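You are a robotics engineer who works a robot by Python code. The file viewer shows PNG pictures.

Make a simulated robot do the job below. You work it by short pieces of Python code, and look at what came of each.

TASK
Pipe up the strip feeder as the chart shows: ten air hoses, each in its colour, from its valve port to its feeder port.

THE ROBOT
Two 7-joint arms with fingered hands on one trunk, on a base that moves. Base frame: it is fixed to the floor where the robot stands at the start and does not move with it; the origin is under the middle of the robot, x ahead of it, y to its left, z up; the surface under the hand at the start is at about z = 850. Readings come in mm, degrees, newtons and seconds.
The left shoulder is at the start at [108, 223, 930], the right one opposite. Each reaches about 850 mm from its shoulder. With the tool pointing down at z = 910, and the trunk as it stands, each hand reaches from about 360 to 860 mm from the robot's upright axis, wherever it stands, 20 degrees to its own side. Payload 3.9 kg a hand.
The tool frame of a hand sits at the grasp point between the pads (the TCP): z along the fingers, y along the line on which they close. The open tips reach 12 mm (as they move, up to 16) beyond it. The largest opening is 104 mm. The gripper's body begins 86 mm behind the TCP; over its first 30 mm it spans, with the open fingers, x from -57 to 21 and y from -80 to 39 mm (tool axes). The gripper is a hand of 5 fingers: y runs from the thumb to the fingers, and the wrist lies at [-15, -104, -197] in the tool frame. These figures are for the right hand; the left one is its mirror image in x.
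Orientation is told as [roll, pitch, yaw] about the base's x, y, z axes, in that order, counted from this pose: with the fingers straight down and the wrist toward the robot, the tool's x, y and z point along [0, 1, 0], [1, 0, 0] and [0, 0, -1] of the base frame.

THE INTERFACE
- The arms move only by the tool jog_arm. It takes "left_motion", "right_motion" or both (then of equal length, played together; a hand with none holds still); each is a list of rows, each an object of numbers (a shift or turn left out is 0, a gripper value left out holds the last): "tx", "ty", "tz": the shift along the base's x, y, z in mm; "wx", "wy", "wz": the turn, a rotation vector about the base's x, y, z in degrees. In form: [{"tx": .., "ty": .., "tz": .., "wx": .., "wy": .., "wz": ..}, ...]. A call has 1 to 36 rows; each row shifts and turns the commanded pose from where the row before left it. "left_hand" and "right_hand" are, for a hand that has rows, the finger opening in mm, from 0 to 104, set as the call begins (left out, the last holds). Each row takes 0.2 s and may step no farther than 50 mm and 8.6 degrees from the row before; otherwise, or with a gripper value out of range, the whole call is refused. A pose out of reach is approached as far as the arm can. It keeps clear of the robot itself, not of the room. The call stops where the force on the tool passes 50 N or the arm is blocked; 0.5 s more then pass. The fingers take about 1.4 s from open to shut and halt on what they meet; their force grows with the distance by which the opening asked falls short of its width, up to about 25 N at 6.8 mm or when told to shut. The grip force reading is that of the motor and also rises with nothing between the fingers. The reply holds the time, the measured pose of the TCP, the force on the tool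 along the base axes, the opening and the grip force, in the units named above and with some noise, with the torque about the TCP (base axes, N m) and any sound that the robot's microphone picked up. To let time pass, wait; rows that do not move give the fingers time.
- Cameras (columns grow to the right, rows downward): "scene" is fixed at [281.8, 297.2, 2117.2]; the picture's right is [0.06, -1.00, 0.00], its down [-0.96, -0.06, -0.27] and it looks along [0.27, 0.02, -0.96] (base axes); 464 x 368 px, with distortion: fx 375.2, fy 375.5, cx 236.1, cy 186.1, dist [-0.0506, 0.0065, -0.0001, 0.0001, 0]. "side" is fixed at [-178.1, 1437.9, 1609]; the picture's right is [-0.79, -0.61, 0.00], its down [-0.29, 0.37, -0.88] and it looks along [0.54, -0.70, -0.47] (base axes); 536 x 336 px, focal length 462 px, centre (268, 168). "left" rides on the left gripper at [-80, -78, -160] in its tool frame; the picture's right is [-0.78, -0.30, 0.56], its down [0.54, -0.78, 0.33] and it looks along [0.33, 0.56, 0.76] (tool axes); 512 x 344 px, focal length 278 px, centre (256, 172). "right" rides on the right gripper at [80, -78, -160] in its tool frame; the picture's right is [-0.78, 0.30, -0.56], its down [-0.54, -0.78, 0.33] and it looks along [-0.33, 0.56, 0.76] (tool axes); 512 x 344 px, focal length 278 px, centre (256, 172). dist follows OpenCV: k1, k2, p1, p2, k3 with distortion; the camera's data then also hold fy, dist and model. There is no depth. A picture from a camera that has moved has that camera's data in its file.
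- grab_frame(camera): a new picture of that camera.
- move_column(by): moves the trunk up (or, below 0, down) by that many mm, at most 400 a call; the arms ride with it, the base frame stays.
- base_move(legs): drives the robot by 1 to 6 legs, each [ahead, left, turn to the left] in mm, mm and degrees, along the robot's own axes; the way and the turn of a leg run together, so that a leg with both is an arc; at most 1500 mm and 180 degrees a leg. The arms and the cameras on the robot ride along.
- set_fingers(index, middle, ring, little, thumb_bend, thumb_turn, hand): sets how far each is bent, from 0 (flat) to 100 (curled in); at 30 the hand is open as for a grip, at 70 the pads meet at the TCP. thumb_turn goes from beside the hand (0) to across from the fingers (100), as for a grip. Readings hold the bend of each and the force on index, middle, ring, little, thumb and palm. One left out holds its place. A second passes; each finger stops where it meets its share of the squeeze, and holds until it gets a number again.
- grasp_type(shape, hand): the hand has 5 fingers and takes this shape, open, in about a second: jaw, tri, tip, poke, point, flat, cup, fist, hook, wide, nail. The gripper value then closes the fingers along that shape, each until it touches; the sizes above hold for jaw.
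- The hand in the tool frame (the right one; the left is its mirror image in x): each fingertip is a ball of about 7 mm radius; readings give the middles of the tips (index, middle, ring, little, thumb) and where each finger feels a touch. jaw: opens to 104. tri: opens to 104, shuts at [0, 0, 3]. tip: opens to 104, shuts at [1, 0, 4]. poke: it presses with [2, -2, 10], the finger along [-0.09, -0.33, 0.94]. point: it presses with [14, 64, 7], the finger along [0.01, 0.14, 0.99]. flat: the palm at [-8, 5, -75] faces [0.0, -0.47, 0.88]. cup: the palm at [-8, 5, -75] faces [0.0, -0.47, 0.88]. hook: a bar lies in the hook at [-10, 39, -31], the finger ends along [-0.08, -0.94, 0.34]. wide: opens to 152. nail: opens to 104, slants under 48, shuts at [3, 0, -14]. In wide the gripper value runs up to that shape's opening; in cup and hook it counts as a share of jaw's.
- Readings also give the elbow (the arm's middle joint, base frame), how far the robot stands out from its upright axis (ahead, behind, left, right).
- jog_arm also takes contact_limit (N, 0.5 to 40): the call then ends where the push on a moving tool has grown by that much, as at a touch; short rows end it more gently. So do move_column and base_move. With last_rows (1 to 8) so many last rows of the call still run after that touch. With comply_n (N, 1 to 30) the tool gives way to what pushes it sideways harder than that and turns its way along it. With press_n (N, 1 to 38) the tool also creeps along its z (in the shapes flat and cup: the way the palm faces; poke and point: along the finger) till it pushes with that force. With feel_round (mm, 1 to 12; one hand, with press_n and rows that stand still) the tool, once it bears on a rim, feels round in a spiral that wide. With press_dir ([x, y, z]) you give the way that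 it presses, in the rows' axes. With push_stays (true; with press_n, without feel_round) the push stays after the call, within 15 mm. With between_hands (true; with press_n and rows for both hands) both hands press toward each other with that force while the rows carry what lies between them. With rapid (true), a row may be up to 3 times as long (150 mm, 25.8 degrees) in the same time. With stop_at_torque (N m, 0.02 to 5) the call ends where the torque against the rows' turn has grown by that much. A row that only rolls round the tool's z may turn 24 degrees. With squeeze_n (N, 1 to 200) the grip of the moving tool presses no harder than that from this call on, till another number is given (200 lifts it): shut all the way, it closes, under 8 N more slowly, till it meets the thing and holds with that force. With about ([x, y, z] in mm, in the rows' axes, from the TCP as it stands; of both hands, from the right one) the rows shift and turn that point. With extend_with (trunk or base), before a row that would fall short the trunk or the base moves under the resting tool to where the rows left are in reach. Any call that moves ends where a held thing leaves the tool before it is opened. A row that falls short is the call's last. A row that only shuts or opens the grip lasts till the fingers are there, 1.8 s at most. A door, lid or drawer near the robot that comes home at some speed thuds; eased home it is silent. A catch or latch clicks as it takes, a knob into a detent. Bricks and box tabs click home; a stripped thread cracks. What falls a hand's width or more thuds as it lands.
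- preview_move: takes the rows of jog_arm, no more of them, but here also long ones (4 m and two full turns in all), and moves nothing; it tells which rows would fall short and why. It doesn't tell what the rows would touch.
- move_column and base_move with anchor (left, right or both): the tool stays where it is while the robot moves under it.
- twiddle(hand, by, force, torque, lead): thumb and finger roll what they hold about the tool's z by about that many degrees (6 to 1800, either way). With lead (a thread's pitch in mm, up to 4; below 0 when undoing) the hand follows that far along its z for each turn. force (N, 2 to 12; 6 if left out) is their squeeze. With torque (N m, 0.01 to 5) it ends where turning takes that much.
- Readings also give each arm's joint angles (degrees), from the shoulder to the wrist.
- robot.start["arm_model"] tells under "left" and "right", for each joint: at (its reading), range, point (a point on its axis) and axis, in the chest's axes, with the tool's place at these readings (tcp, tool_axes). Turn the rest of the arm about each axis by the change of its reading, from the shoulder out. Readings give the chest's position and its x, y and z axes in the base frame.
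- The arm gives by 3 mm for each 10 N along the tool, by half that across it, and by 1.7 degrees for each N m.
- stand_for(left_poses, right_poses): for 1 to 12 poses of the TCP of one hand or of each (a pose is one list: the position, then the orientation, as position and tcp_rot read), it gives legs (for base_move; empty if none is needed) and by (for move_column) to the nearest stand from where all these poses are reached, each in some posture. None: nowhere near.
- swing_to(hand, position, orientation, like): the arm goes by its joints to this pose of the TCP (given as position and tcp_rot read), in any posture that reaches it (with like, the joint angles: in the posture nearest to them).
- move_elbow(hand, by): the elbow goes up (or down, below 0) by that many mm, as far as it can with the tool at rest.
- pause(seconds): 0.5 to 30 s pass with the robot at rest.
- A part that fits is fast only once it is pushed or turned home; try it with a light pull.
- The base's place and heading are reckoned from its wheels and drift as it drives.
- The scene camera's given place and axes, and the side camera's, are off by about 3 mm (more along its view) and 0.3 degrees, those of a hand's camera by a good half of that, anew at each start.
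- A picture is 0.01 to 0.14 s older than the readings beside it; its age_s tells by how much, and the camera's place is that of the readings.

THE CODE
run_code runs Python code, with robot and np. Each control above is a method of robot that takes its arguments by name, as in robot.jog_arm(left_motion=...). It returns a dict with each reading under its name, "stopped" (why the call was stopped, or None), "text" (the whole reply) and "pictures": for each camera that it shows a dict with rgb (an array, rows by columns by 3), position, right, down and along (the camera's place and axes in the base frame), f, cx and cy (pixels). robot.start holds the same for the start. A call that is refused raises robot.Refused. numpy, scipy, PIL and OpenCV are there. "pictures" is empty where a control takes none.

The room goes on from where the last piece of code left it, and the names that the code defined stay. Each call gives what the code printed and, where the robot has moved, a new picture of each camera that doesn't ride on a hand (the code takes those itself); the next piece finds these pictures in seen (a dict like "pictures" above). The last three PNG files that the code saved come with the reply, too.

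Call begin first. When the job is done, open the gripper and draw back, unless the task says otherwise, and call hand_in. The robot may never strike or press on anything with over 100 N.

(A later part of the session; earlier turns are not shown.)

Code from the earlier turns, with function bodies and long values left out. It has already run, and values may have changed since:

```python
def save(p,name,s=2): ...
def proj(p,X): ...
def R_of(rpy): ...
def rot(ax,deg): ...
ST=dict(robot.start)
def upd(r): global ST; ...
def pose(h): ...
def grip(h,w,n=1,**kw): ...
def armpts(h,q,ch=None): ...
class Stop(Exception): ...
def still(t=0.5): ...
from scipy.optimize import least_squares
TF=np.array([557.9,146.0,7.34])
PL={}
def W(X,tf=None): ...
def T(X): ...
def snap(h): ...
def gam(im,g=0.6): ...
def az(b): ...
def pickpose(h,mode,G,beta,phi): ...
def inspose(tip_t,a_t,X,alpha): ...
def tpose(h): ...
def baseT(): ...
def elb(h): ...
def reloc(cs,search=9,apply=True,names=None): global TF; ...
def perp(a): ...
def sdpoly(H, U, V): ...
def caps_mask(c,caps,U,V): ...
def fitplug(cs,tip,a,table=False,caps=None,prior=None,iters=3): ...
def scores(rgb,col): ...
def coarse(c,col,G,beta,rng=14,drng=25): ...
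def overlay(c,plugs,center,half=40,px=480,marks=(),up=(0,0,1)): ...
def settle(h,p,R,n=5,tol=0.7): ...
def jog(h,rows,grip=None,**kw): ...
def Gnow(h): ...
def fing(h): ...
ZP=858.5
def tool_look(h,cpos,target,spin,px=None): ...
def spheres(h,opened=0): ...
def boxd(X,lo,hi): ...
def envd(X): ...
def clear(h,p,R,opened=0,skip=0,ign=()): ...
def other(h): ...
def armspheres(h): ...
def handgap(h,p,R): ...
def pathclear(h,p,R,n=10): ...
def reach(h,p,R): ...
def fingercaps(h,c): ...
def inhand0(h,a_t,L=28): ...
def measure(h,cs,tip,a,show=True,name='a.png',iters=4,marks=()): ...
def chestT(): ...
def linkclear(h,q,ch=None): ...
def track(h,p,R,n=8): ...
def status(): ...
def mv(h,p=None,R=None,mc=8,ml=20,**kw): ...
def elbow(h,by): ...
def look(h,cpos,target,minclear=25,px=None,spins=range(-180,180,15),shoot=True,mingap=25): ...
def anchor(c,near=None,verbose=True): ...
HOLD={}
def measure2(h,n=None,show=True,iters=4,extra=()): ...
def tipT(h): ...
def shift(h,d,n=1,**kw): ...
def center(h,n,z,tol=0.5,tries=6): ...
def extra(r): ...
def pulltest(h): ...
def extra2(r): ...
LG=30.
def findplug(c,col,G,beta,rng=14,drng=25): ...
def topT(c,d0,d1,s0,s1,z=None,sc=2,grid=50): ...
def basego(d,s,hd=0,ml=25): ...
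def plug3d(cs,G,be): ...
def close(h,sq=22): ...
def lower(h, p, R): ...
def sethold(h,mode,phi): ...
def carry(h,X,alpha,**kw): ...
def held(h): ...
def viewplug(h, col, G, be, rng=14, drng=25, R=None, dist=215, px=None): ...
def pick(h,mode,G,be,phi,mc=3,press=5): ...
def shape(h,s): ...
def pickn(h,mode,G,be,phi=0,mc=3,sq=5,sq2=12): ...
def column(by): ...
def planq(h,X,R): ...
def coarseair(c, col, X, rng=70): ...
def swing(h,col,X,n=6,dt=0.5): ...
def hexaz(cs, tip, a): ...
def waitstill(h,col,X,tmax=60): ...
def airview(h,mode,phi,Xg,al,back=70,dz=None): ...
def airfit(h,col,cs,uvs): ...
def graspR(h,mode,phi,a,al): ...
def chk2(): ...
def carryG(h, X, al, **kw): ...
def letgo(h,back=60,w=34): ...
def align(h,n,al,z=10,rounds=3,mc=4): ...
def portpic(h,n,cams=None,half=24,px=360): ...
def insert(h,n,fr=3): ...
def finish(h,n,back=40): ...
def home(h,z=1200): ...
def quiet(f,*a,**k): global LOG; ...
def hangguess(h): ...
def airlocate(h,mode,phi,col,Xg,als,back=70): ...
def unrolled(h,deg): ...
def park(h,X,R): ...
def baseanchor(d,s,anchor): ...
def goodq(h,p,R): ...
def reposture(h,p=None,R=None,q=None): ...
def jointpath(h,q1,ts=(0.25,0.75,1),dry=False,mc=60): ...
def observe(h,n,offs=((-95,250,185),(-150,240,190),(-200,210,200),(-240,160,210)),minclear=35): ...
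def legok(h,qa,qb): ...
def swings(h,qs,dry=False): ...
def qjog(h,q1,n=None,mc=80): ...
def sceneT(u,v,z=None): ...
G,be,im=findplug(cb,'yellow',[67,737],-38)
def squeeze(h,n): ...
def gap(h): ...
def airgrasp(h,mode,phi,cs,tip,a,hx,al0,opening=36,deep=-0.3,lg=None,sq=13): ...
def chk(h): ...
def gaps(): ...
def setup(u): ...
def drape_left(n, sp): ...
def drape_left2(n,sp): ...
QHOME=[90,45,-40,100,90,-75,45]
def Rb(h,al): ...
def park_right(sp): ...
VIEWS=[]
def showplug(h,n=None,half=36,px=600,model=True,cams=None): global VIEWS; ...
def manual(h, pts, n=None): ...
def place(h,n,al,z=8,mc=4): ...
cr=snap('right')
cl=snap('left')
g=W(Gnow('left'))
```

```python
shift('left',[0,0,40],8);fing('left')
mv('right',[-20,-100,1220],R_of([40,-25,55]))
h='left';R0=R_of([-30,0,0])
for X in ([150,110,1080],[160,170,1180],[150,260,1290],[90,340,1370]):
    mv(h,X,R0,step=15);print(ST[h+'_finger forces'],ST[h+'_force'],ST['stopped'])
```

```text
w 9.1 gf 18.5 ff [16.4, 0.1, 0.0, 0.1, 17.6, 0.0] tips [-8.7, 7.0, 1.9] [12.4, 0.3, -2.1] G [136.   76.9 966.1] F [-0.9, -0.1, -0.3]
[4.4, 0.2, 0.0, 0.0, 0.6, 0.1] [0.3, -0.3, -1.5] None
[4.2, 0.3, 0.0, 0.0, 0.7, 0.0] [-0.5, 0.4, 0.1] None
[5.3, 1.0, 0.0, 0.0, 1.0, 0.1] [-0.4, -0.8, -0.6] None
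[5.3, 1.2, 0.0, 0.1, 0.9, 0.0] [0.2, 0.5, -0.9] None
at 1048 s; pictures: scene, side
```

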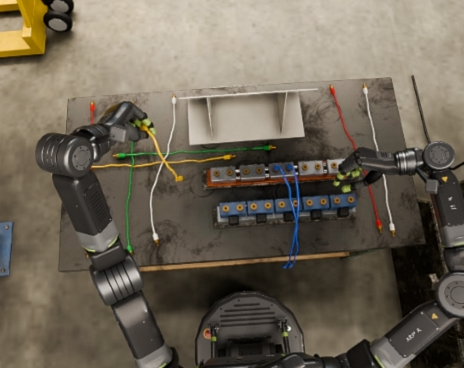

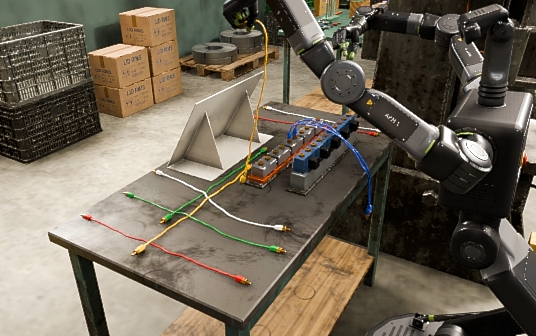

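```python
mv(h,[30,335,1380],R0,step=15);still(8)
mv(h,[30,340,1310],R0,step=10);mv(h,[60,480,1250],R0,step=15)
basego(-520,330,0)
Rv=R_of([-15,0,0])
mv(h,[120,690,1060],Rv,step=15);mv(h,[130,725,940],Rv,step=15);mv(h,[130,725,885],Rv,step=12,contact_limit=3)
r=grip(h,45,5);extra2(r);upd(robot.grasp_type(shape='tip',hand=h));mv(h,[130,725,980],Rv,step=10);grip(h,30,1)
home('left');mv('right',[-40,140,1300]);basego(-560,640,0);status()
```

```text
base [-519.7  329.    -0.8] up 172.0
left t 1085.7 p [402.1, 662.2, 1200.6] rpy [-19.8, -10.1, -7.4] F [0.3, 0.2, 0.4] w 29.8 gf 0.1 q [86.2, 54.3, -27.9, 113.8, 88.4, -95.8, 45.9] stop None
   err 4.6 mm 0.3 deg
base [-555.8  634.2   -1. ] up 172.0
left [-126.2  841.2 1200.6] elbow [-317.1 1114.6 1117.4] hand (342.6, 'table', 5) links (363, 'pillar', 0) q [ 86  54 -28 114  88 -96  46]
right [ -81.   450.9 1302.9] elbow [-355.4  213.3 1324.2] hand (362.6, 'valve', 22) links (366, 'valve', 6) q [-35 141  43  62  17  82 141]
at 1089 s; pictures: scene, side
```

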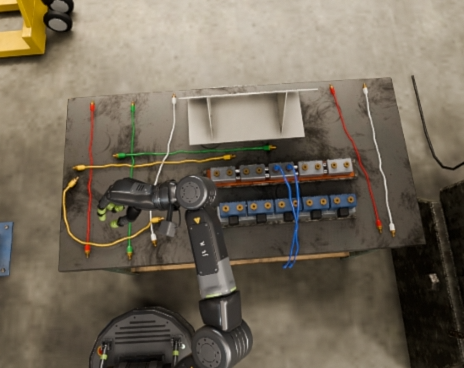

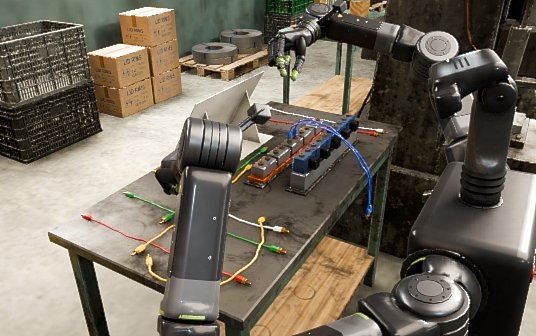

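```python
def qnow(h): return np.array(ST[h+'_joint angles'])
def normalize(h,mc=70):
    q=qnow(h)
    if q[1]>85:
        if q[5]>0: q[4:]=[-10,60,124]
        q[:4]=[-45,102,75,90];qjog(h,q,mc=mc)
        q=qnow(h);q[1]=58;qjog(h,q,8,mc=mc)
        q=qnow(h);q[:4]=[80,42,-30,90];qjog(h,q,14,mc=mc)
    q=qnow(h)
    if q[1]>85: raise Stop('still high')
    if q[5]>0: q[5]=-45;qjog(h,q,16,mc=mc)
    qjog(h,QHOME,mc=mc)
normalize('right');status()
h='right';shape(h,'nail');grip(h,27,1);G=sceneT(157,219);print(G)
mv(h,[G[0]+10,G[1]-60,1020],R_of([0,0,0]));still();c=snap(h);save(topT(c,G[0]-100,G[0]+100,G[1]-100,G[1]+150,sc=2),'a.png',1)
```

```text
qjog [-45. 102.  75.  90. -10.  60. 124.] -> [-18. 106.  40.  90.   3.  60. 114.]
qjog [-18.  58.  40.  90.   3.  60. 114.] -> [-21.  60.  40.  90.   7.  60. 111.]
qjog [ 80.  42. -30.  90.   7.  60. 111.] -> [ 78.  40. -26.  91.   3.  59. 114.]
qjog [ 78.  40. -26.  91.   3. -45. 114.] -> [ 78.  41. -27.  90.   4. -44. 115.]
qjog [ 90.  45. -40. 100.  90. -75.  45.] -> [ 91.  47. -43. 100.  92. -72.  45.]
left [-125.6  839.6 1200.8] elbow [-317.8 1114.8 1120.6] hand (342.5, 'table', 5) links (363, 'pillar', 0) q [ 86  54 -28 114  88 -96  46]
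right [ -56.7  506.4 1224.3] elbow [-295.3  178.2 1131.6] hand (339.1, 'valve', 15) links (228, 'sol', 0) q [ 91  47 -43 100  92 -72  45]
[  6.2 436.1 858.5]
at 1120 s; pictures: scene, side, a.png
```

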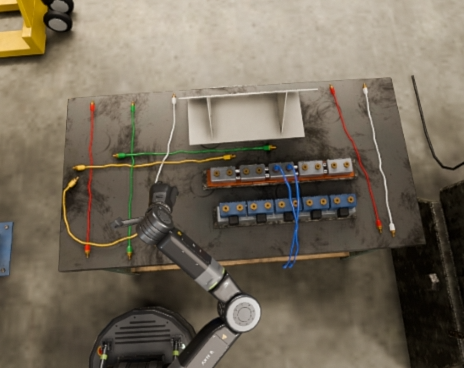

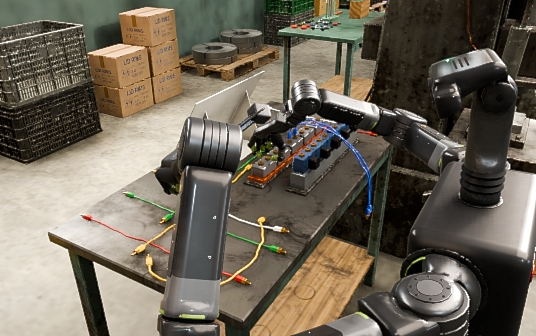

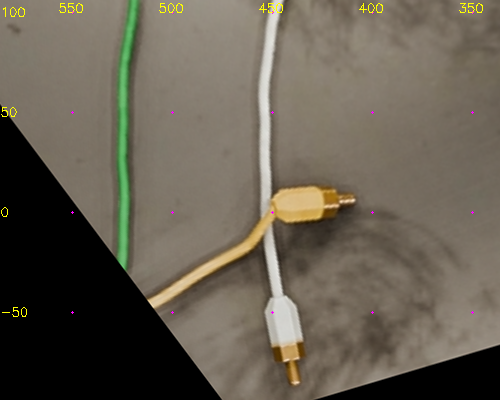

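```python
def hangup(h,Xtop,via=None):
    # after a nail pick: lift, turn the hand forward with the pin toward the little finger pointing up and outward
    s=-1 if h=='right' else 1
    R0=tpose(h)[1];g=Gnow(h);planq(h,g+[0,0,80],R0);chk(h)
    Rn=pickpose(h,'b',[0,0,0],90*s,0)[1]
    planq(h,via if via is not None else [(g[0]+Xtop[0])/2,(g[1]+Xtop[1])/2,1130],Rn);chk(h)
    R1=rot('x',30*s)@rot('y',-50)@Rn
    planq(h,[Xtop[0],Xtop[1],1365],R1);chk(h);still(1);planq(h,[Xtop[0],Xtop[1],1420],R1);planq(h,Xtop,R1);chk(h)
G=sceneT(73,183);print(G)
mv(h,[G[0]+30,G[1]-45,960],R_of([0,0,40]));still();c=snap(h)
G,be,im=findplug(c,'yellow',G,-35,rng=18,drng=36);save(np.hstack([im,topT(c,G[0]-100,G[0]+100,G[1]-100,G[1]+100,sc=2)[:400]]),'a.png',1)
```

```text
[154.7 732.6 858.5]
right hand would fall short: row 7, 8 (row 7: the arm is stretched; short by 3.0 mm and 0.0 degrees; no clear posture reaches the last pose from here; it does with the base 100.0 mm ahead and 0.0 to the left; with extend_with the robot looks for a place from which the rows are in reach)
right fingertips at the last pose, as now bent (base frame): [[664.0, 867.0, 973.0], [655.0, 841.0, 1006.0], [665.0, 828.0, 1014.0], [672.0, 820.0, 1020.0], [635.0, 835.0, 974.0]]
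Traceback (most recent call last):
  File "code132", line 11, in <module>
    mv(h,[G[0]+30,G[1]-45,960],R_of([0,0,40]));still();c=snap(h)
    ~~^^^^^^^^^^^^^^^^^^^^^^^^^^^^^^^^^^^^^^^^
  File "code50", line 25, in mv
    r=got(h,p,R,**kw);lk=linkclear(h,ST[h+'_joint angles'])
  File "code37", line 19, in got
    def got(h,p=None,R=None,**kw): return go(h,None if p is None else W(p),None if R is None else RW(R),**kw)
                                          ~~^^^^^^^^^^^^^^^^^^^^^^^^^^^^^^^^^^^^^^^^^^^^^^^^^^^^^^^^^^^^^^^^^
  File "code28", line 7, in go
    if not t.startswith('every row'): print(t); raise Stop('unreachable')
                                                ^^^^^^^^^^^^^^^^^^^^^^^^^
Stop: unreachable
at 1120 s; pictures: scene, side
```

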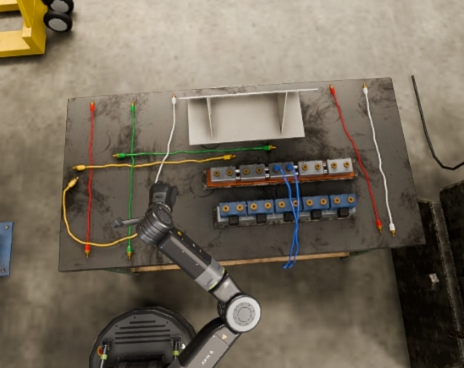

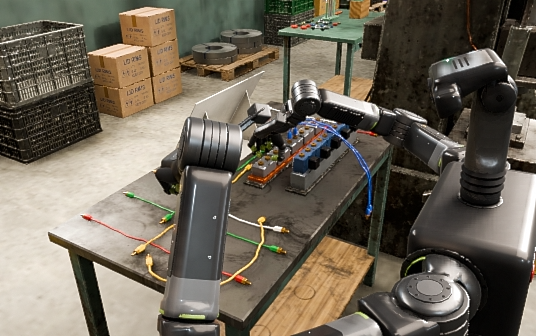

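```python
basego(-490,740,0)
mv(h,[G[0]+30,G[1]-45,960],R_of([0,0,40]));still();c=snap(h)
G,be,im=findplug(c,'yellow',G,-35,rng=18,drng=36);save(np.hstack([im,topT(c,G[0]-100,G[0]+100,G[1]-100,G[1]+100,sc=2)[:400]]),'a.png',1)
```

```text
base [-489.6  742.9   -1. ] up 172.0
yellow G [127.  760.9 858.5] beta -30.6
at 1124 s; pictures: scene, side, a.png
```

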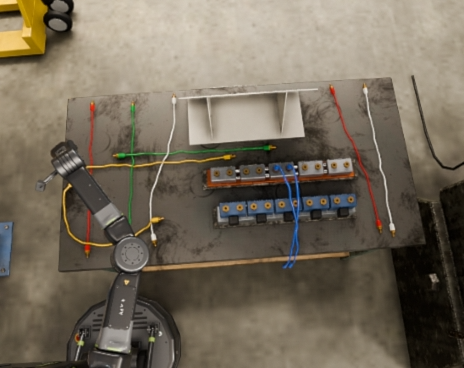

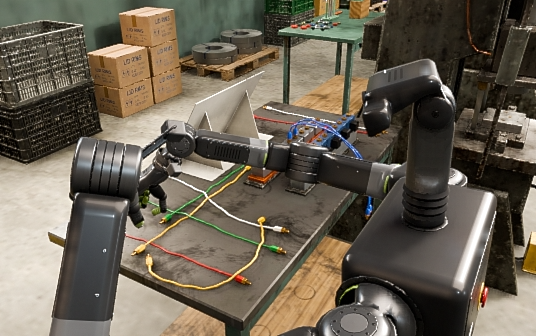

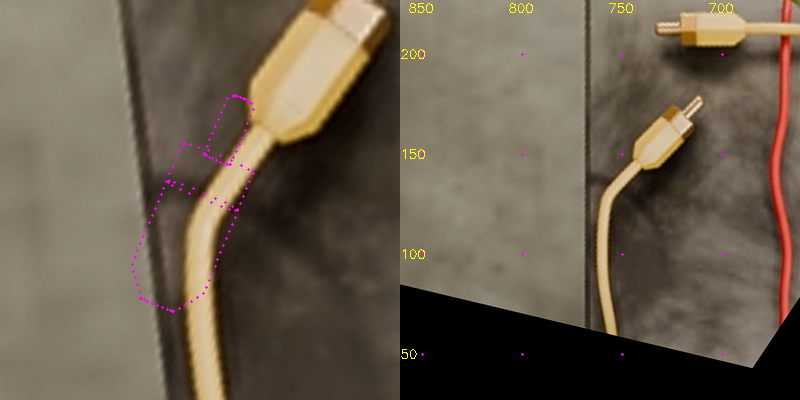

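```python
def refit(c,G,be):
    tip,a=fitplug([c],W(np.array([G[0],G[1],ZP])+LG*az(be)),az(be+TF[2]),table=True)
    Gn=T(tip-LG*a);bn=np.degrees(np.arctan2(a[1],a[0]))-TF[2];print('G',Gn,'beta %.1f'%bn)
    if np.linalg.norm(Gn[:2]-np.array(G[:2]))>7: raise Stop('fit moved far')
    return Gn,bn,overlay(c,[(tip,a)],tip-22*a,px=330)['ov']
G,be,im=refit(c,[156,732],-43);save(im,'a.png',1)
ok=quiet(pickn,h,'b',G,be,0);print(ok);fing(h)
if not ok: print(LOG);raise Stop('pick')
hangup(h,[30,570,1500]);status()
Xg=hangguess('right');grip('left',36,1)
cs,tip,a,hx,ims=airlocate('left','b',50,'yellow',Xg,(-100,-55));save(np.hstack([im]+ims),'a.png',1)
```

```text
G [155.7 731.8 858.5] beta -43.9
True
  w 7.8 gf 11.8 ff [11.3, 0.0, 0.1, 0.0, 11.1, 0.1] tips [4.4, 9.9, -14.2] [2.9, -12.7, -15.1] G [155.7 731.8 880.8] F [0.5, 0.6, -0.1]
left [ -62.   948.3 1201.2] elbow [-253.6 1225.7 1118.5] hand (359.0, 'pillar', 22) links (237, 'pillar', 0) q [ 87  54 -28 113  89 -96  46]
right [  41.7  562.6 1494. ] elbow [-234.8  379.3 1314.8] hand (371.7, 'chart', 5) links (362, 'valve', 0) q [132  28 -60  81  48 -84  13]
  air G [ 30.5 596.2 987. ] axis [-0.0, 0.01, -1.0] tri [0.4, 0.4] hex 56 (2.9)
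at 1180 s; pictures: scene, side, a.png
```

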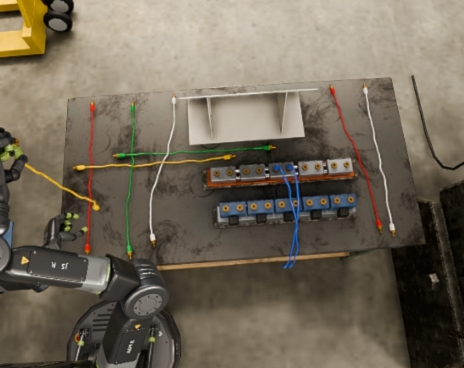

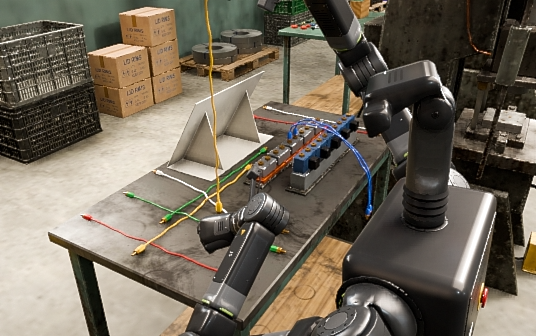

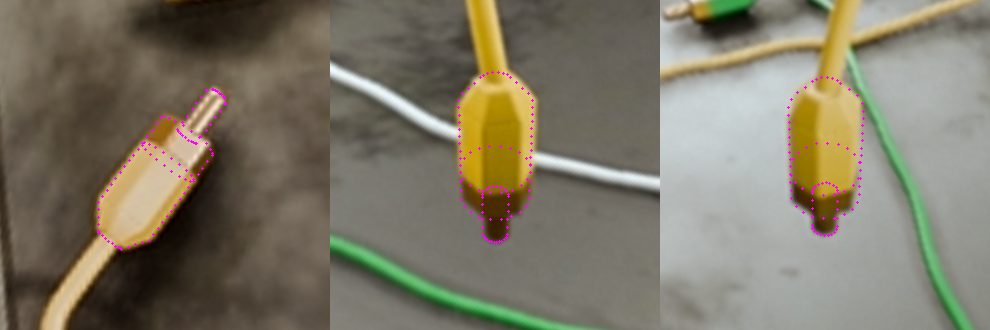

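```python
def gtool(h):
    f=np.array(ST[h+'_fingertips'])
    return ((f[0]+f[1])/2+f[4])/2 if ST[h+'_shape']=='tri' else (f[0]+f[4])/2
def Gnow(h):
    p,R=tpose(h);return p+R@gtool(h)
def inhand0(h,a_t,L=28): return gtool(h)+L*a_t
def gap(h):
    f=np.array(ST[h+'_fingertips']);return round(float(np.linalg.norm(2*(gtool(h)-f[4]))),1)
def held(h):
    f=np.array(ST[h+'_fingertips']);ff=ST[h+'_finger forces'];v=2*(gtool(h)-f[4])
    return 18<v[1]<34 and abs(v[0])<7 and ff[0]+ff[1]>1.5 and ff[4]>1.5
def fing(h):
    f=ST[h+'_fingertips'];print('  gap',gap(h),'gf',ST[h+'_gripper_force'],'ff',ST[h+'_finger forces'],'tips',f[0],f[1] if ST[h+'_shape']=='tri' else '',f[4],'G',Gnow(h),'F',ST[h+'_force'])
def close(h,sq=22):
    for i in range(6):
        r=jog(h,[{}]*2,grip=0,squeeze_n=sq)
        if ST[h+'_gripper_force']>5 and i>0: break
    return held(h)
mv('left',tpose('left')[0]+[-30,50,0]);shape('left','tri');grip('left',36,1);still(3)
ok,ims=airgrasp('left','b',42,cs,tip,a,hx,-85,deep=0,sq=14);print(ok)
for k in range(2):
    still(5);fing('left')
squeeze('left',22)
for k in range(2):
    still(5);fing('left')
c=snap('left');p,R=pose('left');save(np.hstack(ims+[overlay(c,[(p+R@HOLD['left'][0],R@HOLD['left'][1])],W(Gnow('left')),half=36,px=330)['ov']]),'a.png',1)
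```

```text
al -94 correction [-0.2 -0.6  0.2]
  gap 23.6 gf 9.7 ff [4.5, 4.0, 0.0, 0.0, 8.7, 0.0] tips [-9.3, 10.7, 4.4] [9.1, 9.0, 3.4] [1.7, -13.6, 1.6] G [ 29.4 597.  987.7] F [0.0, 0.3, 0.4]
True
  gap 22.8 gf 9.9 ff [5.5, 3.6, 0.0, 0.0, 9.1, 0.0] tips [-8.9, 9.3, 3.8] [8.9, 8.5, 4.6] [0.7, -13.9, 3.2] G [ 28.7 596.  987.4] F [-0.6, 0.4, 0.6]
  gap 21.8 gf 9.5 ff [5.8, 3.4, 0.0, 0.0, 9.0, 0.0] tips [-8.9, 9.3, 3.8] [8.9, 8.5, 4.6] [-0.3, -12.9, 2.9] G [ 29.2 595.9 987.8] F [-0.1, 0.2, 0.0]
  gap 21.7 gf 15.7 ff [10.0, 6.2, 0.0, 0.0, 15.7, 0.0] tips [-7.7, 9.5, 3.8] [9.1, 7.9, 5.3] [-0.3, -12.9, 2.9] G [ 29.1 595.9 987.4] F [-1.0, -0.5, -0.2]
  gap 21.4 gf 15.3 ff [9.0, 7.5, 0.0, 0.0, 16.0, 0.0] tips [-7.7, 9.5, 3.8] [8.8, 7.8, 3.8] [1.4, -12.7, 2.9] G [ 29.3 596.7 987.1] F [0.1, 0.8, 1.0]
at 1218 s; pictures: scene, side, a.png
```

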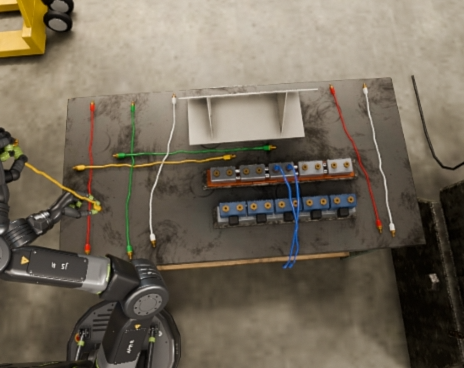

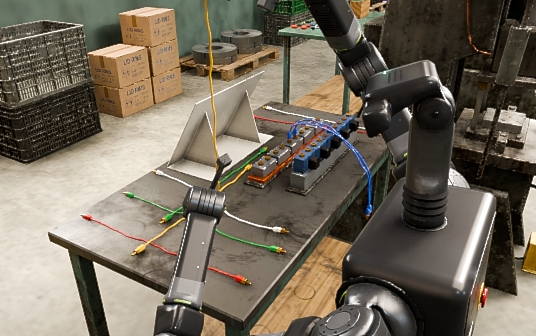

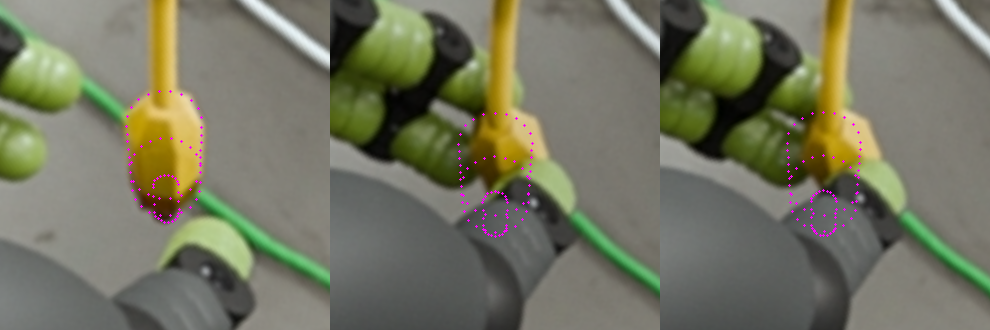

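```python
b=baseT()
carryG('left',[b[0]+590,b[1]+30,1160],-88,step=25);chk2()
carryG('right',[b[0]+460,b[1]-170,1330],55,step=25,ang=6);chk2()
carryG('right',[b[0]+490,b[1]-110,1160],60,step=25);chk2();still(1);fing('left')
showplug('left',half=45)
```

```text
gap 21.1 gf 15.3 ff [7.4, 7.8, 0.1, 0.0, 14.9, 0.0] tips [-10.4, 8.6, 4.6] [8.8, 7.8, 3.8] [1.4, -12.7, 2.9] G [  99.   769.1 1162.5] F [0.1, -0.9, -1.1]
at 1229 s; pictures: scene, side, a.png
```

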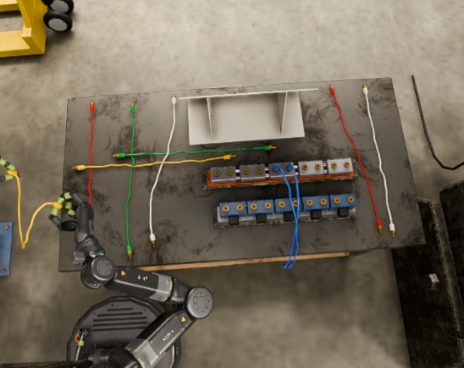

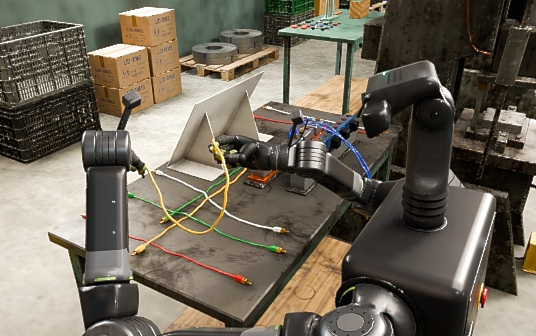

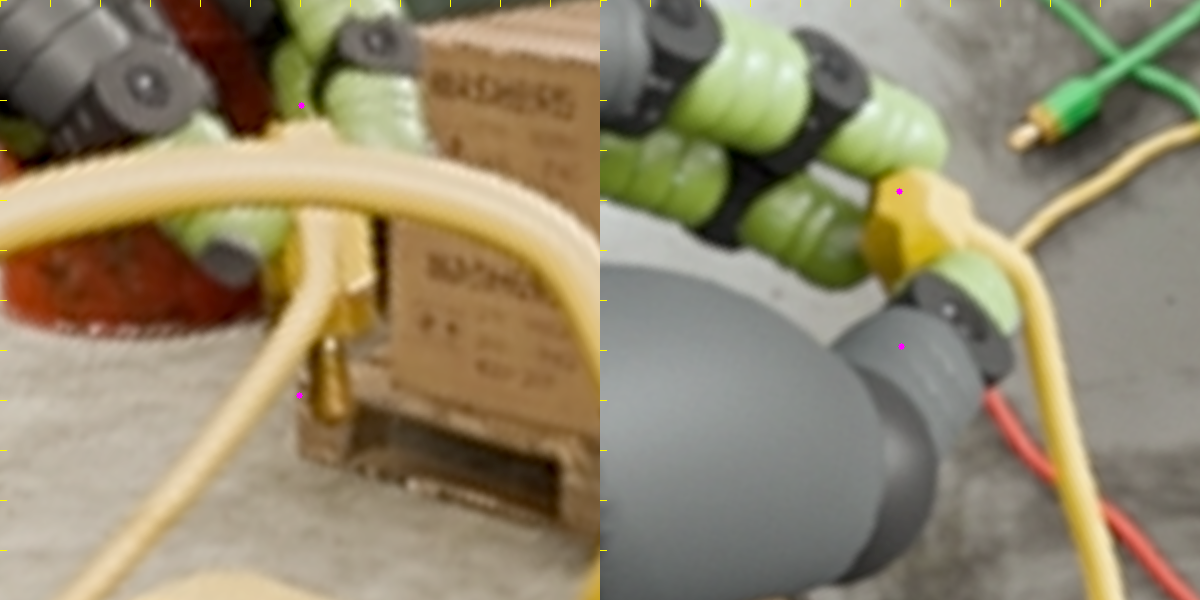

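```python
def manual(h,pts,n=None):
    p,R=pose(h);tip0=p+R@HOLD[h][0];a0=R@HOLD[h][1];u,v=perp(a0);gt=gtool(h);g=p+R@gt;px=VIEWS[0]['rgb'].shape[1]
    def un(x):
        a=a0+x[3]*u/40+x[4]*v/40;return tip0+x[:3],a/np.linalg.norm(a)
    def res(x):
        t,a=un(x);r=[]
        for L,U,V in pts:
            k=int(U//px);r+=list((proj(VIEWS[k],t-L*a)[0]-[U-k*px,V])/4)
        w=t-g;return np.r_[r,(w-(w@a)*a)/1.5,((w@a)-LG)/3]
    s=least_squares(res,np.zeros(5));t,a=un(s.x);tt=R.T@(t-p);at=R.T@a;HOLD[h]=(tt,at);L=(tt-gt)@at;aT=rot('z',-TF[2])@a
    print('tip',T(t)-(PL[n] if n else 0),'tilt d %.1f s %.1f'%(np.degrees(aT[0]),np.degrees(aT[1])),'| phi %.1f L %.1f off'%(np.degrees(np.arcsin(at[2])),L),tt-L*at-gt,'res',np.round(s.fun[:-4]*4).tolist())
manual('left',[(0,331,415),(44.6,303,130),(44.6,945,205)])
```

```text
tip [ 101.6  766.  1130.3] tilt d 7.9 s 0.0 | phi 41.6 L 32.2 off [-1.9 -2.   2.5] res [-1.0, -3.0, -0.0, 1.0, -3.0, 0.0]
at 1229 s; pictures: none, as the robot has not moved
```

```python
def drape_left(n,sp):
    b=baseT();s=PL[n][1]
    carryG('left',[b[0]+610,b[1]+30,1230],-88,step=25);carryG('right',[b[0]+430,b[1]-150,1230],70,step=25);chk2()
    basego(-590,s+60,0);chk2();setup(170);chk2()
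    carryG('left',[100,s+30,1150],-88,step=25);chk2()
    carryG('right',[-210,sp-25,1060],88,step=25);chk2()
    carryG('right',[-235,sp+5,920],75,step=20);chk2()
    carryG('left',[120,s+10,1050],-88,step=25);chk2()
    carryG('right',[-225,sp+5,840],72,step=20);chk2()
    carryG('left',[135,s,990],-88,step=15);chk2();gaps()
def park_right(sp):
    park('right',[-198,sp+5,775],Rb('right',72));chk('left')
    mv('right',[-245,sp-70,900],Rb('right',75),step=45);mv('right',[-150,sp-130,1100],Rb('right',60),step=45,ang=8);mv('right',[-40,sp-170,1150],R_of([55,-15,35]),step=45,ang=8);chk('left')
    print(qnow('right'));gaps()
drape_left('G',95);park_right(95);status()
```

```text
base [-586.3  141.2   -0.6] up 170.0
  gaps 21.0 16.3 24.1 11.9
parked None [-198.4   99.5  775.1]
right hand would fall short: row 4, 5 (row 4: joint 4 at its end (1 is at the shoulder); short by 10.0 mm and 1.0 degrees; the last pose is in reach with the trunk moved by 50.0 mm; with extend_with the robot looks for a place from which the rows are in reach)
right fingertips at the last pose, as now bent (base frame): [[434.0, 70.0, 1103.0], [395.0, 50.0, 1092.0], [389.0, 44.0, 1076.0], [385.0, 38.0, 1064.0], [387.0, 88.0, 1103.0]]
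Traceback (most recent call last):
  File "code138", line 14, in park_right
    mv('right',[-245,sp-70,900],Rb('right',75),step=45);mv('right',[-150,sp-130,1100],Rb('right',60),step=45,ang=8);mv('right',[-40,sp-170,1150],R_of([55,-15,35]),step=45,ang=8);chk('left')
                                                        ~~^^^^^^^^^^^^^^^^^^^^^^^^^^^^^^^^^^^^^^^^^^^^^^^^^^^^^^^^^
  File "code50", line 25, in mv
    r=got(h,p,R,**kw);lk=linkclear(h,ST[h+'_joint angles'])
  File "code37", line 19, in got
    def got(h,p=None,R=None,**kw): return go(h,None if p is None else W(p),None if R is None else RW(R),**kw)
                                          ~~^^^^^^^^^^^^^^^^^^^^^^^^^^^^^^^^^^^^^^^^^^^^^^^^^^^^^^^^^^^^^^^^^
  File "code28", line 7, in go
    if not t.startswith('every row'): print(t); raise Stop('unreachable')
                                                ^^^^^^^^^^^^^^^^^^^^^^^^^
Stop: unreachable
at 1255 s; pictures: scene, side
```

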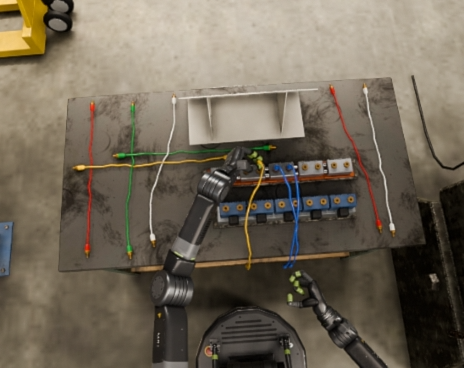

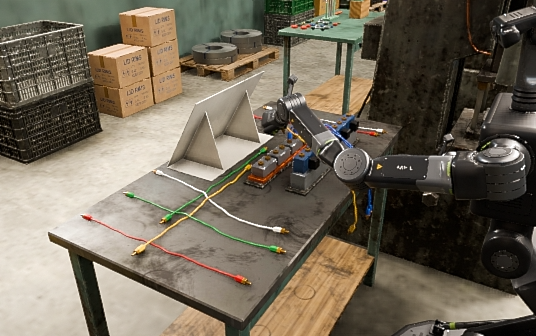

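```python
print(qnow('right'))
def qtest(h,qs):
    qa=qnow(h)
    for q in qs:
        q=np.array(q,float);ch=chestT();print(q,[np.round(armpts(h,qa+(q-qa)*t,ch)[0]).astype(int).tolist() for t in (0.33,0.66,1)],legok(h,qa,q)[2]);qa=q
qtest('right',[[15,15,-15,130,50,-30,60],[60,30,-25,115,70,-60,50],QHOME])
```

```text
[-22.6  45.  -14.9 132.4   8.9   1.8 110.5]
[ 15.  15. -15. 130.  50. -30.  60.] [[-186, 30, 946], [-149, 58, 1005], [-145, 105, 1084]] 54
[ 60.  30. -25. 115.  70. -60.  50.] [[-127, 126, 1104], [-112, 127, 1128], [-100, 108, 1162]] 82
[ 90.  45. -40. 100.  90. -75.  45.] [[-91, 85, 1175], [-85, 51, 1195], [-86, 8, 1225]] 98
at 1255 s; pictures: none, as the robot has not moved
```

```python
def raise_arm(h):
    qjog(h,[15,15,-15,130,50,-30,60],10,mc=35);qjog(h,[65,25,-28,112,70,-60,50],10,mc=50)
raise_arm('right');shape('right','tip');grip('right',14,1);chk('left')
baseanchor(-510,140,'left');chk('left')
def observe(h,n,offs=((-110,230,230),(-150,240,230),(-200,210,230),(-240,160,230)),minclear=35):
    o=other(h);sg=-1 if o=='right' else 1
    for off in offs:
        try: c=look(o,PL[n]+[off[0],sg*off[1],off[2]],PL[n]+[0,0,15],minclear=minclear);break
        except Stop as e: print(off,e)
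    else: raise Stop('no view')
    reloc([c,snap(h)])
observe('left','G');gaps();place('left','G',-88,z=14);showplug('left','G');print(qnow('right'))
```

```text
qjog [ 15.  15. -15. 130.  50. -30.  60.] -> [ 24.  34. -30. 130.  14. -18. 108.]
qjog [ 65.  25. -28. 112.  70. -60.  50.] -> [ 93.  46. -69. 112.  81. -28.  62.]
base [-507.8  134.1   -0.5] up 170.0
look right spin 15 tcp [ 93.3 -87.3 976.1] (42.3, 'valve', 5) 29 elbow [-251.  -313.6 1079. ] (93, 'valve', 6)
reloc 4 6 7 H J K C shift [4.05, -2.56, -0.06] max err 1.6 med 0.5
  gaps 21.0 16.2 29.7 0.1
  centred [-0.6  0.5 14.8] 0
[ 80.1  47.2 -65.3  67.3 115.  -62.6  -4.7]
at 1274 s; pictures: scene, side, a.png
```

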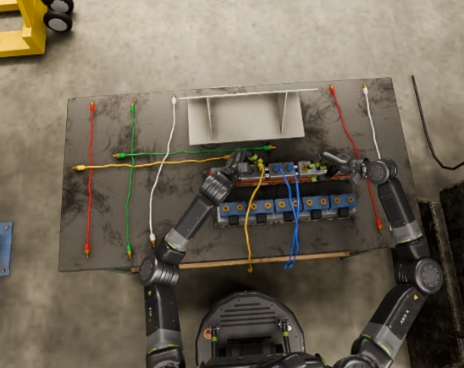

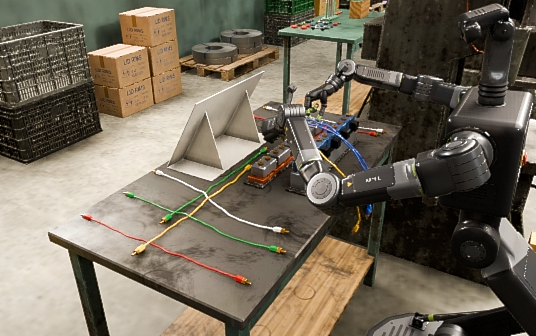

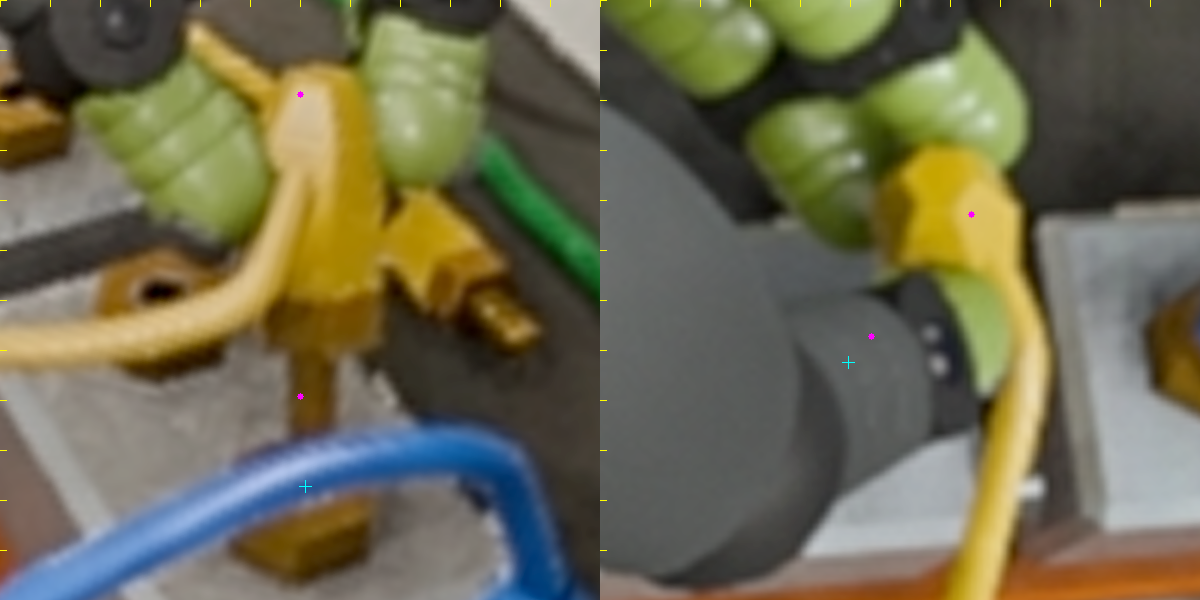

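```python
observe('left','G',offs=((-130,175,270),(-150,190,300)));showplug('left','G');gaps()
```

```text
look right spin 0 tcp [  86.8  -73.7 1011.4] (45.0, 'valve', 6) 137 elbow [-247.3 -312.8 1121.1] (150, 'valve', 5)
reloc 4 5 6 7 B G H B C shift [1.37, 1.74, -0.04] max err 0.9 med 0.2
  gaps 21.0 16.6 29.7 0.2
at 1275 s; pictures: scene, side, a.png
```

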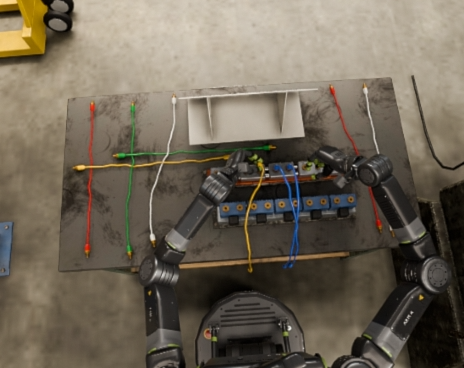

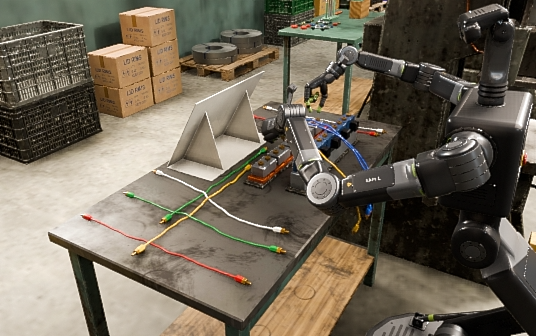

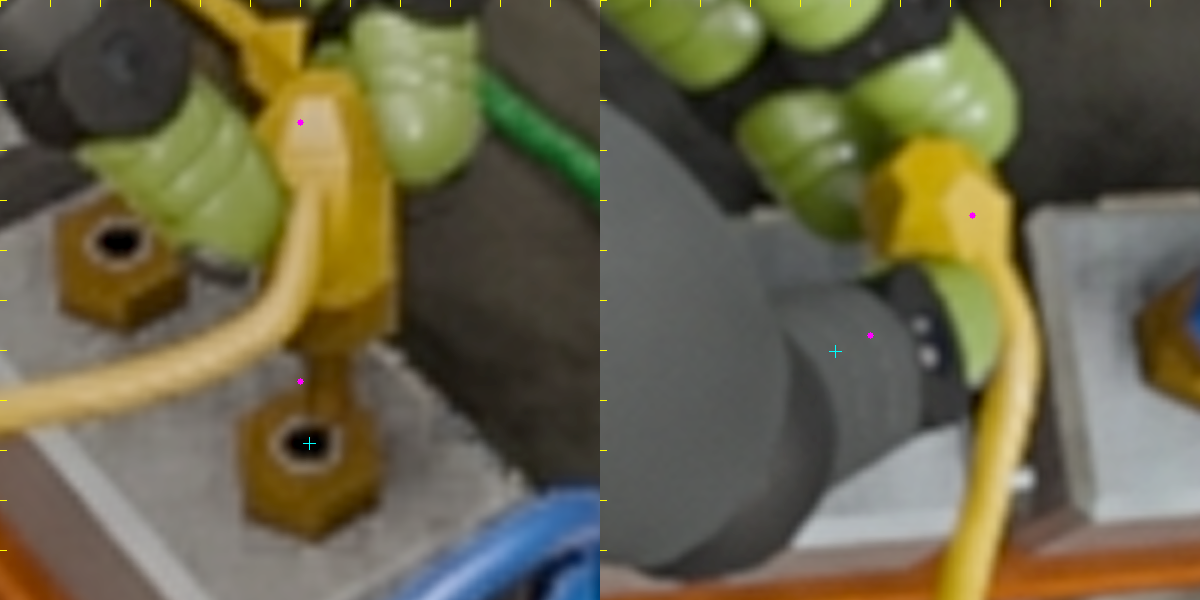

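```python
manual('left',[(0,330,400),(44.6,315,112),(44.6,970,202)],'G')
def touch(h,n,al):
    p,R=inspose(*HOLD[h],PL[n]+[0,0,5],al);mv(h,p,R,step=12,ang=4,mc=2);center(h,n,4,tol=0.7,tries=5);chk(h)
    r=shift(h,[0,0,-12],12,contact_limit=2);print('  touch' if r['stopped'] else '  no touch',tipT(h)-PL[n]);chk(h);gaps()
    showplug(h,n,half=30,px=500)
touch('left','G',-88)
```

```text
tip [-1.  -5.6 15.1] tilt d -1.0 s -6.4 | phi 47.8 L 31.7 off [-3.2 -1.4  3.1] res [-1.0, -2.0, -3.0, 2.0, -2.0, -3.0]
  centred [-0.3 -0.6  4.4] 1
  touch [-0.5  0.7 -1.8]
  gaps 20.6 19.4 29.7 0.1
at 1279 s; pictures: scene, side, a.png
```

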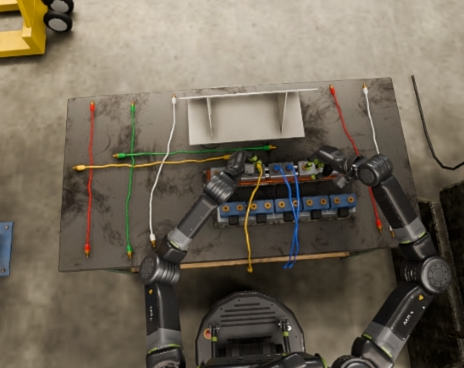

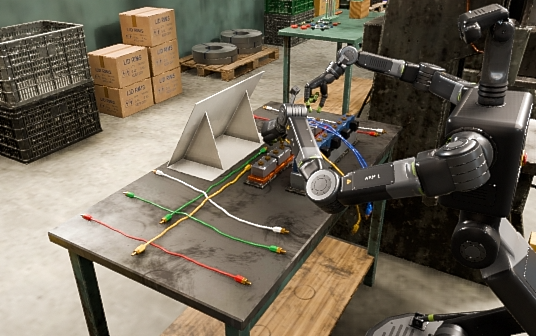

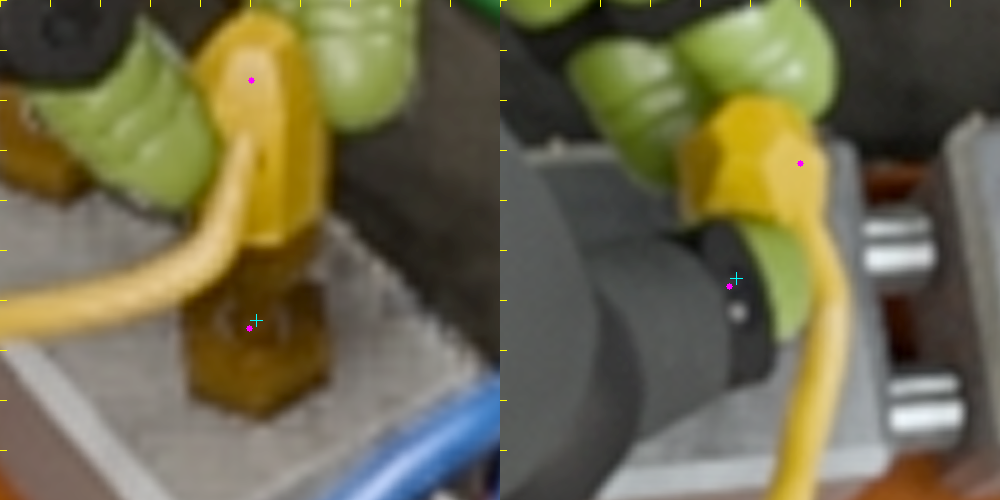

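```python
def push(h,n,fr=3):
    z0=Gnow(h)[2];snapd=False
    if tipT(h)[2]-PL[n][2]>-5:
        r=jog(h,[{}]*4,press_n=11,press_dir=[0,0,-1],feel_round=fr);extra2(r);print('  felt',tipT(h)-PL[n]);snapd|='snap' in r['text']
    if held(h) and tipT(h)[2]-PL[n][2]<-4:
        squeeze(h,22)
        for f in (17,20):
            if (snapd and tipT(h)[2]-PL[n][2]<-12) or not held(h) or tipT(h)[2]-PL[n][2]<-17: break
            r=jog(h,[{}]*8,press_n=f,press_dir=[0,0,-1]);extra2(r);snapd|='snap' in r['text'];print('  press',f,tipT(h)-PL[n],ST[h+'_force'])
    fing(h);save(gam(np.hstack(portpic(h,n,[other(h),h],half=28,px=380)),0.75),'a.png',1)
    return snapd
print(push('left','G'))
```

```text
>> the left tool went since the first touch: [-0.4, 10.9, -7.0]
  felt [-1.9  6.1 -7.4]
  press 17 [ -3.3   7.7 -23.1] [-2.0, 3.7, 10.5]
  gap 14.0 gf 22.2 ff [17.8, 3.9, 0.1, 0.0, 24.6, 0.1] tips [-4.9, 12.1, 5.7] [9.4, -6.0, -1.5] [-2.2, -10.2, 2.2] G [132.4  95.4 926.9] F [-2.0, 3.7, 10.5]
False
at 1299 s; pictures: scene, side, a.png
```

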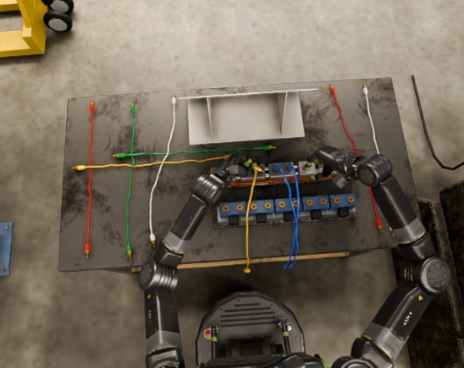

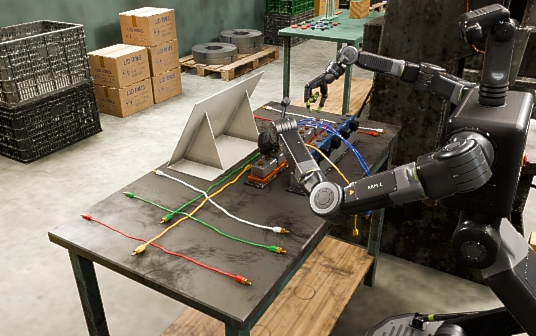

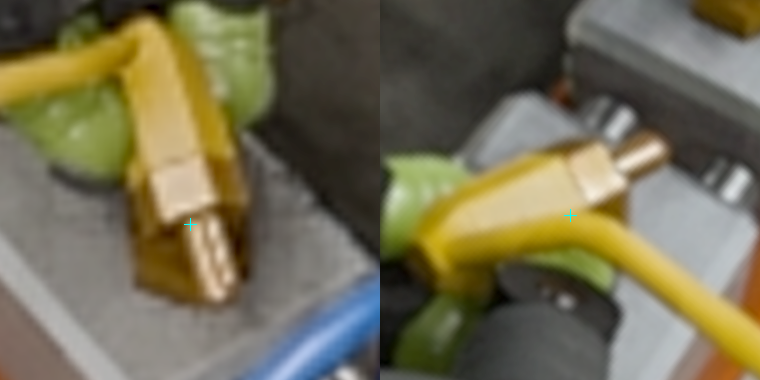

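```python
h='left'
shift(h,[0,0,8],4);shift(h,[0,0,40],8);fing(h)
mv('right',[20,-110,1200],R_of([40,-20,40]))
R0=R_of([-30,0,0])
for X in ([150,110,1080],[160,170,1180],[150,260,1290],[60,335,1380]):
    mv(h,X,R0,step=15);print(ST[h+'_finger forces'])
```

```text
gap 13.0 gf 9.4 ff [9.4, 0.0, 0.1, 0.1, 14.0, 0.1] tips [-9.6, 12.7, 5.5] [9.2, -4.4, -0.4] [-1.1, -8.8, 2.6] G [133.9  92.2 967.4] F [0.0, -0.2, -0.5]
[9.3, 0.1, 0.0, 0.1, 14.3, 0.1]
[9.2, 0.0, 0.1, 0.0, 14.3, 0.1]
[9.6, 0.0, 0.0, 0.0, 14.7, 0.0]
[9.4, 0.1, 0.0, 0.0, 15.0, 0.0]
at 1314 s; pictures: scene, side
```

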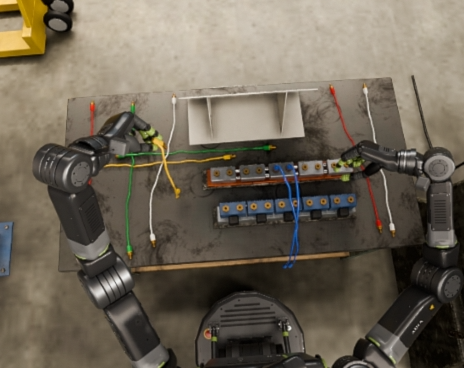

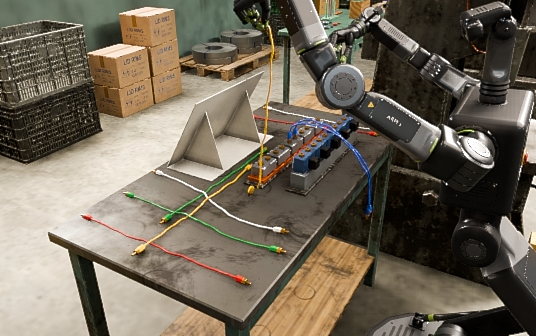

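```python
mv(h,[70,470,1345],R0,step=15)
mv('right',[-60,-120,1250],R_of([20,-10,20]))
basego(-490,330,0)
Rv=R_of([-15,0,0])
for X in ([100,730,1180],[140,735,1030],[150,725,930]): mv(h,X,Rv,step=15)
mv(h,[150,725,880],Rv,step=12,contact_limit=3)
r=grip(h,45,5);extra2(r);upd(robot.grasp_type(shape='tip',hand=h));mv(h,[150,725,980],Rv,step=10);grip(h,30,1)
home('left');basego(-520,640,0);qjog('right',QHOME)
h='right';shape(h,'nail');grip(h,27,1)
mv(h,[50,340,1020],R_of([0,0,0]));still();c=snap(h);save(topT(c,-60,160,280,560,sc=2),'a.png',1)
```

```text
base [-492.2  337.    -0.2] up 175.0
left t 1335.1 p [619.4, 884.3, 885.1] rpy [-14.9, 0.1, 7.4] F [0.0, 0.2, 0.8] w 0.2 gf 13.6 q [59.3, 44.5, -31.4, 63.2, 64.8, -67.1, 5.1] stop stopped in row 5 (left hand): the force on the tool changed by as much as was asked; the commanded pose now lies on the row's line, as far along as the tool got
   err 5.3 mm 0.1 deg
base [-518.4  639.     0. ] up 176.0
qjog [ 90.  45. -40. 100.  90. -75.  45.] -> [102.  52. -59. 100. 100. -63.  43.]
at 1359 s; pictures: scene, side, a.png
```

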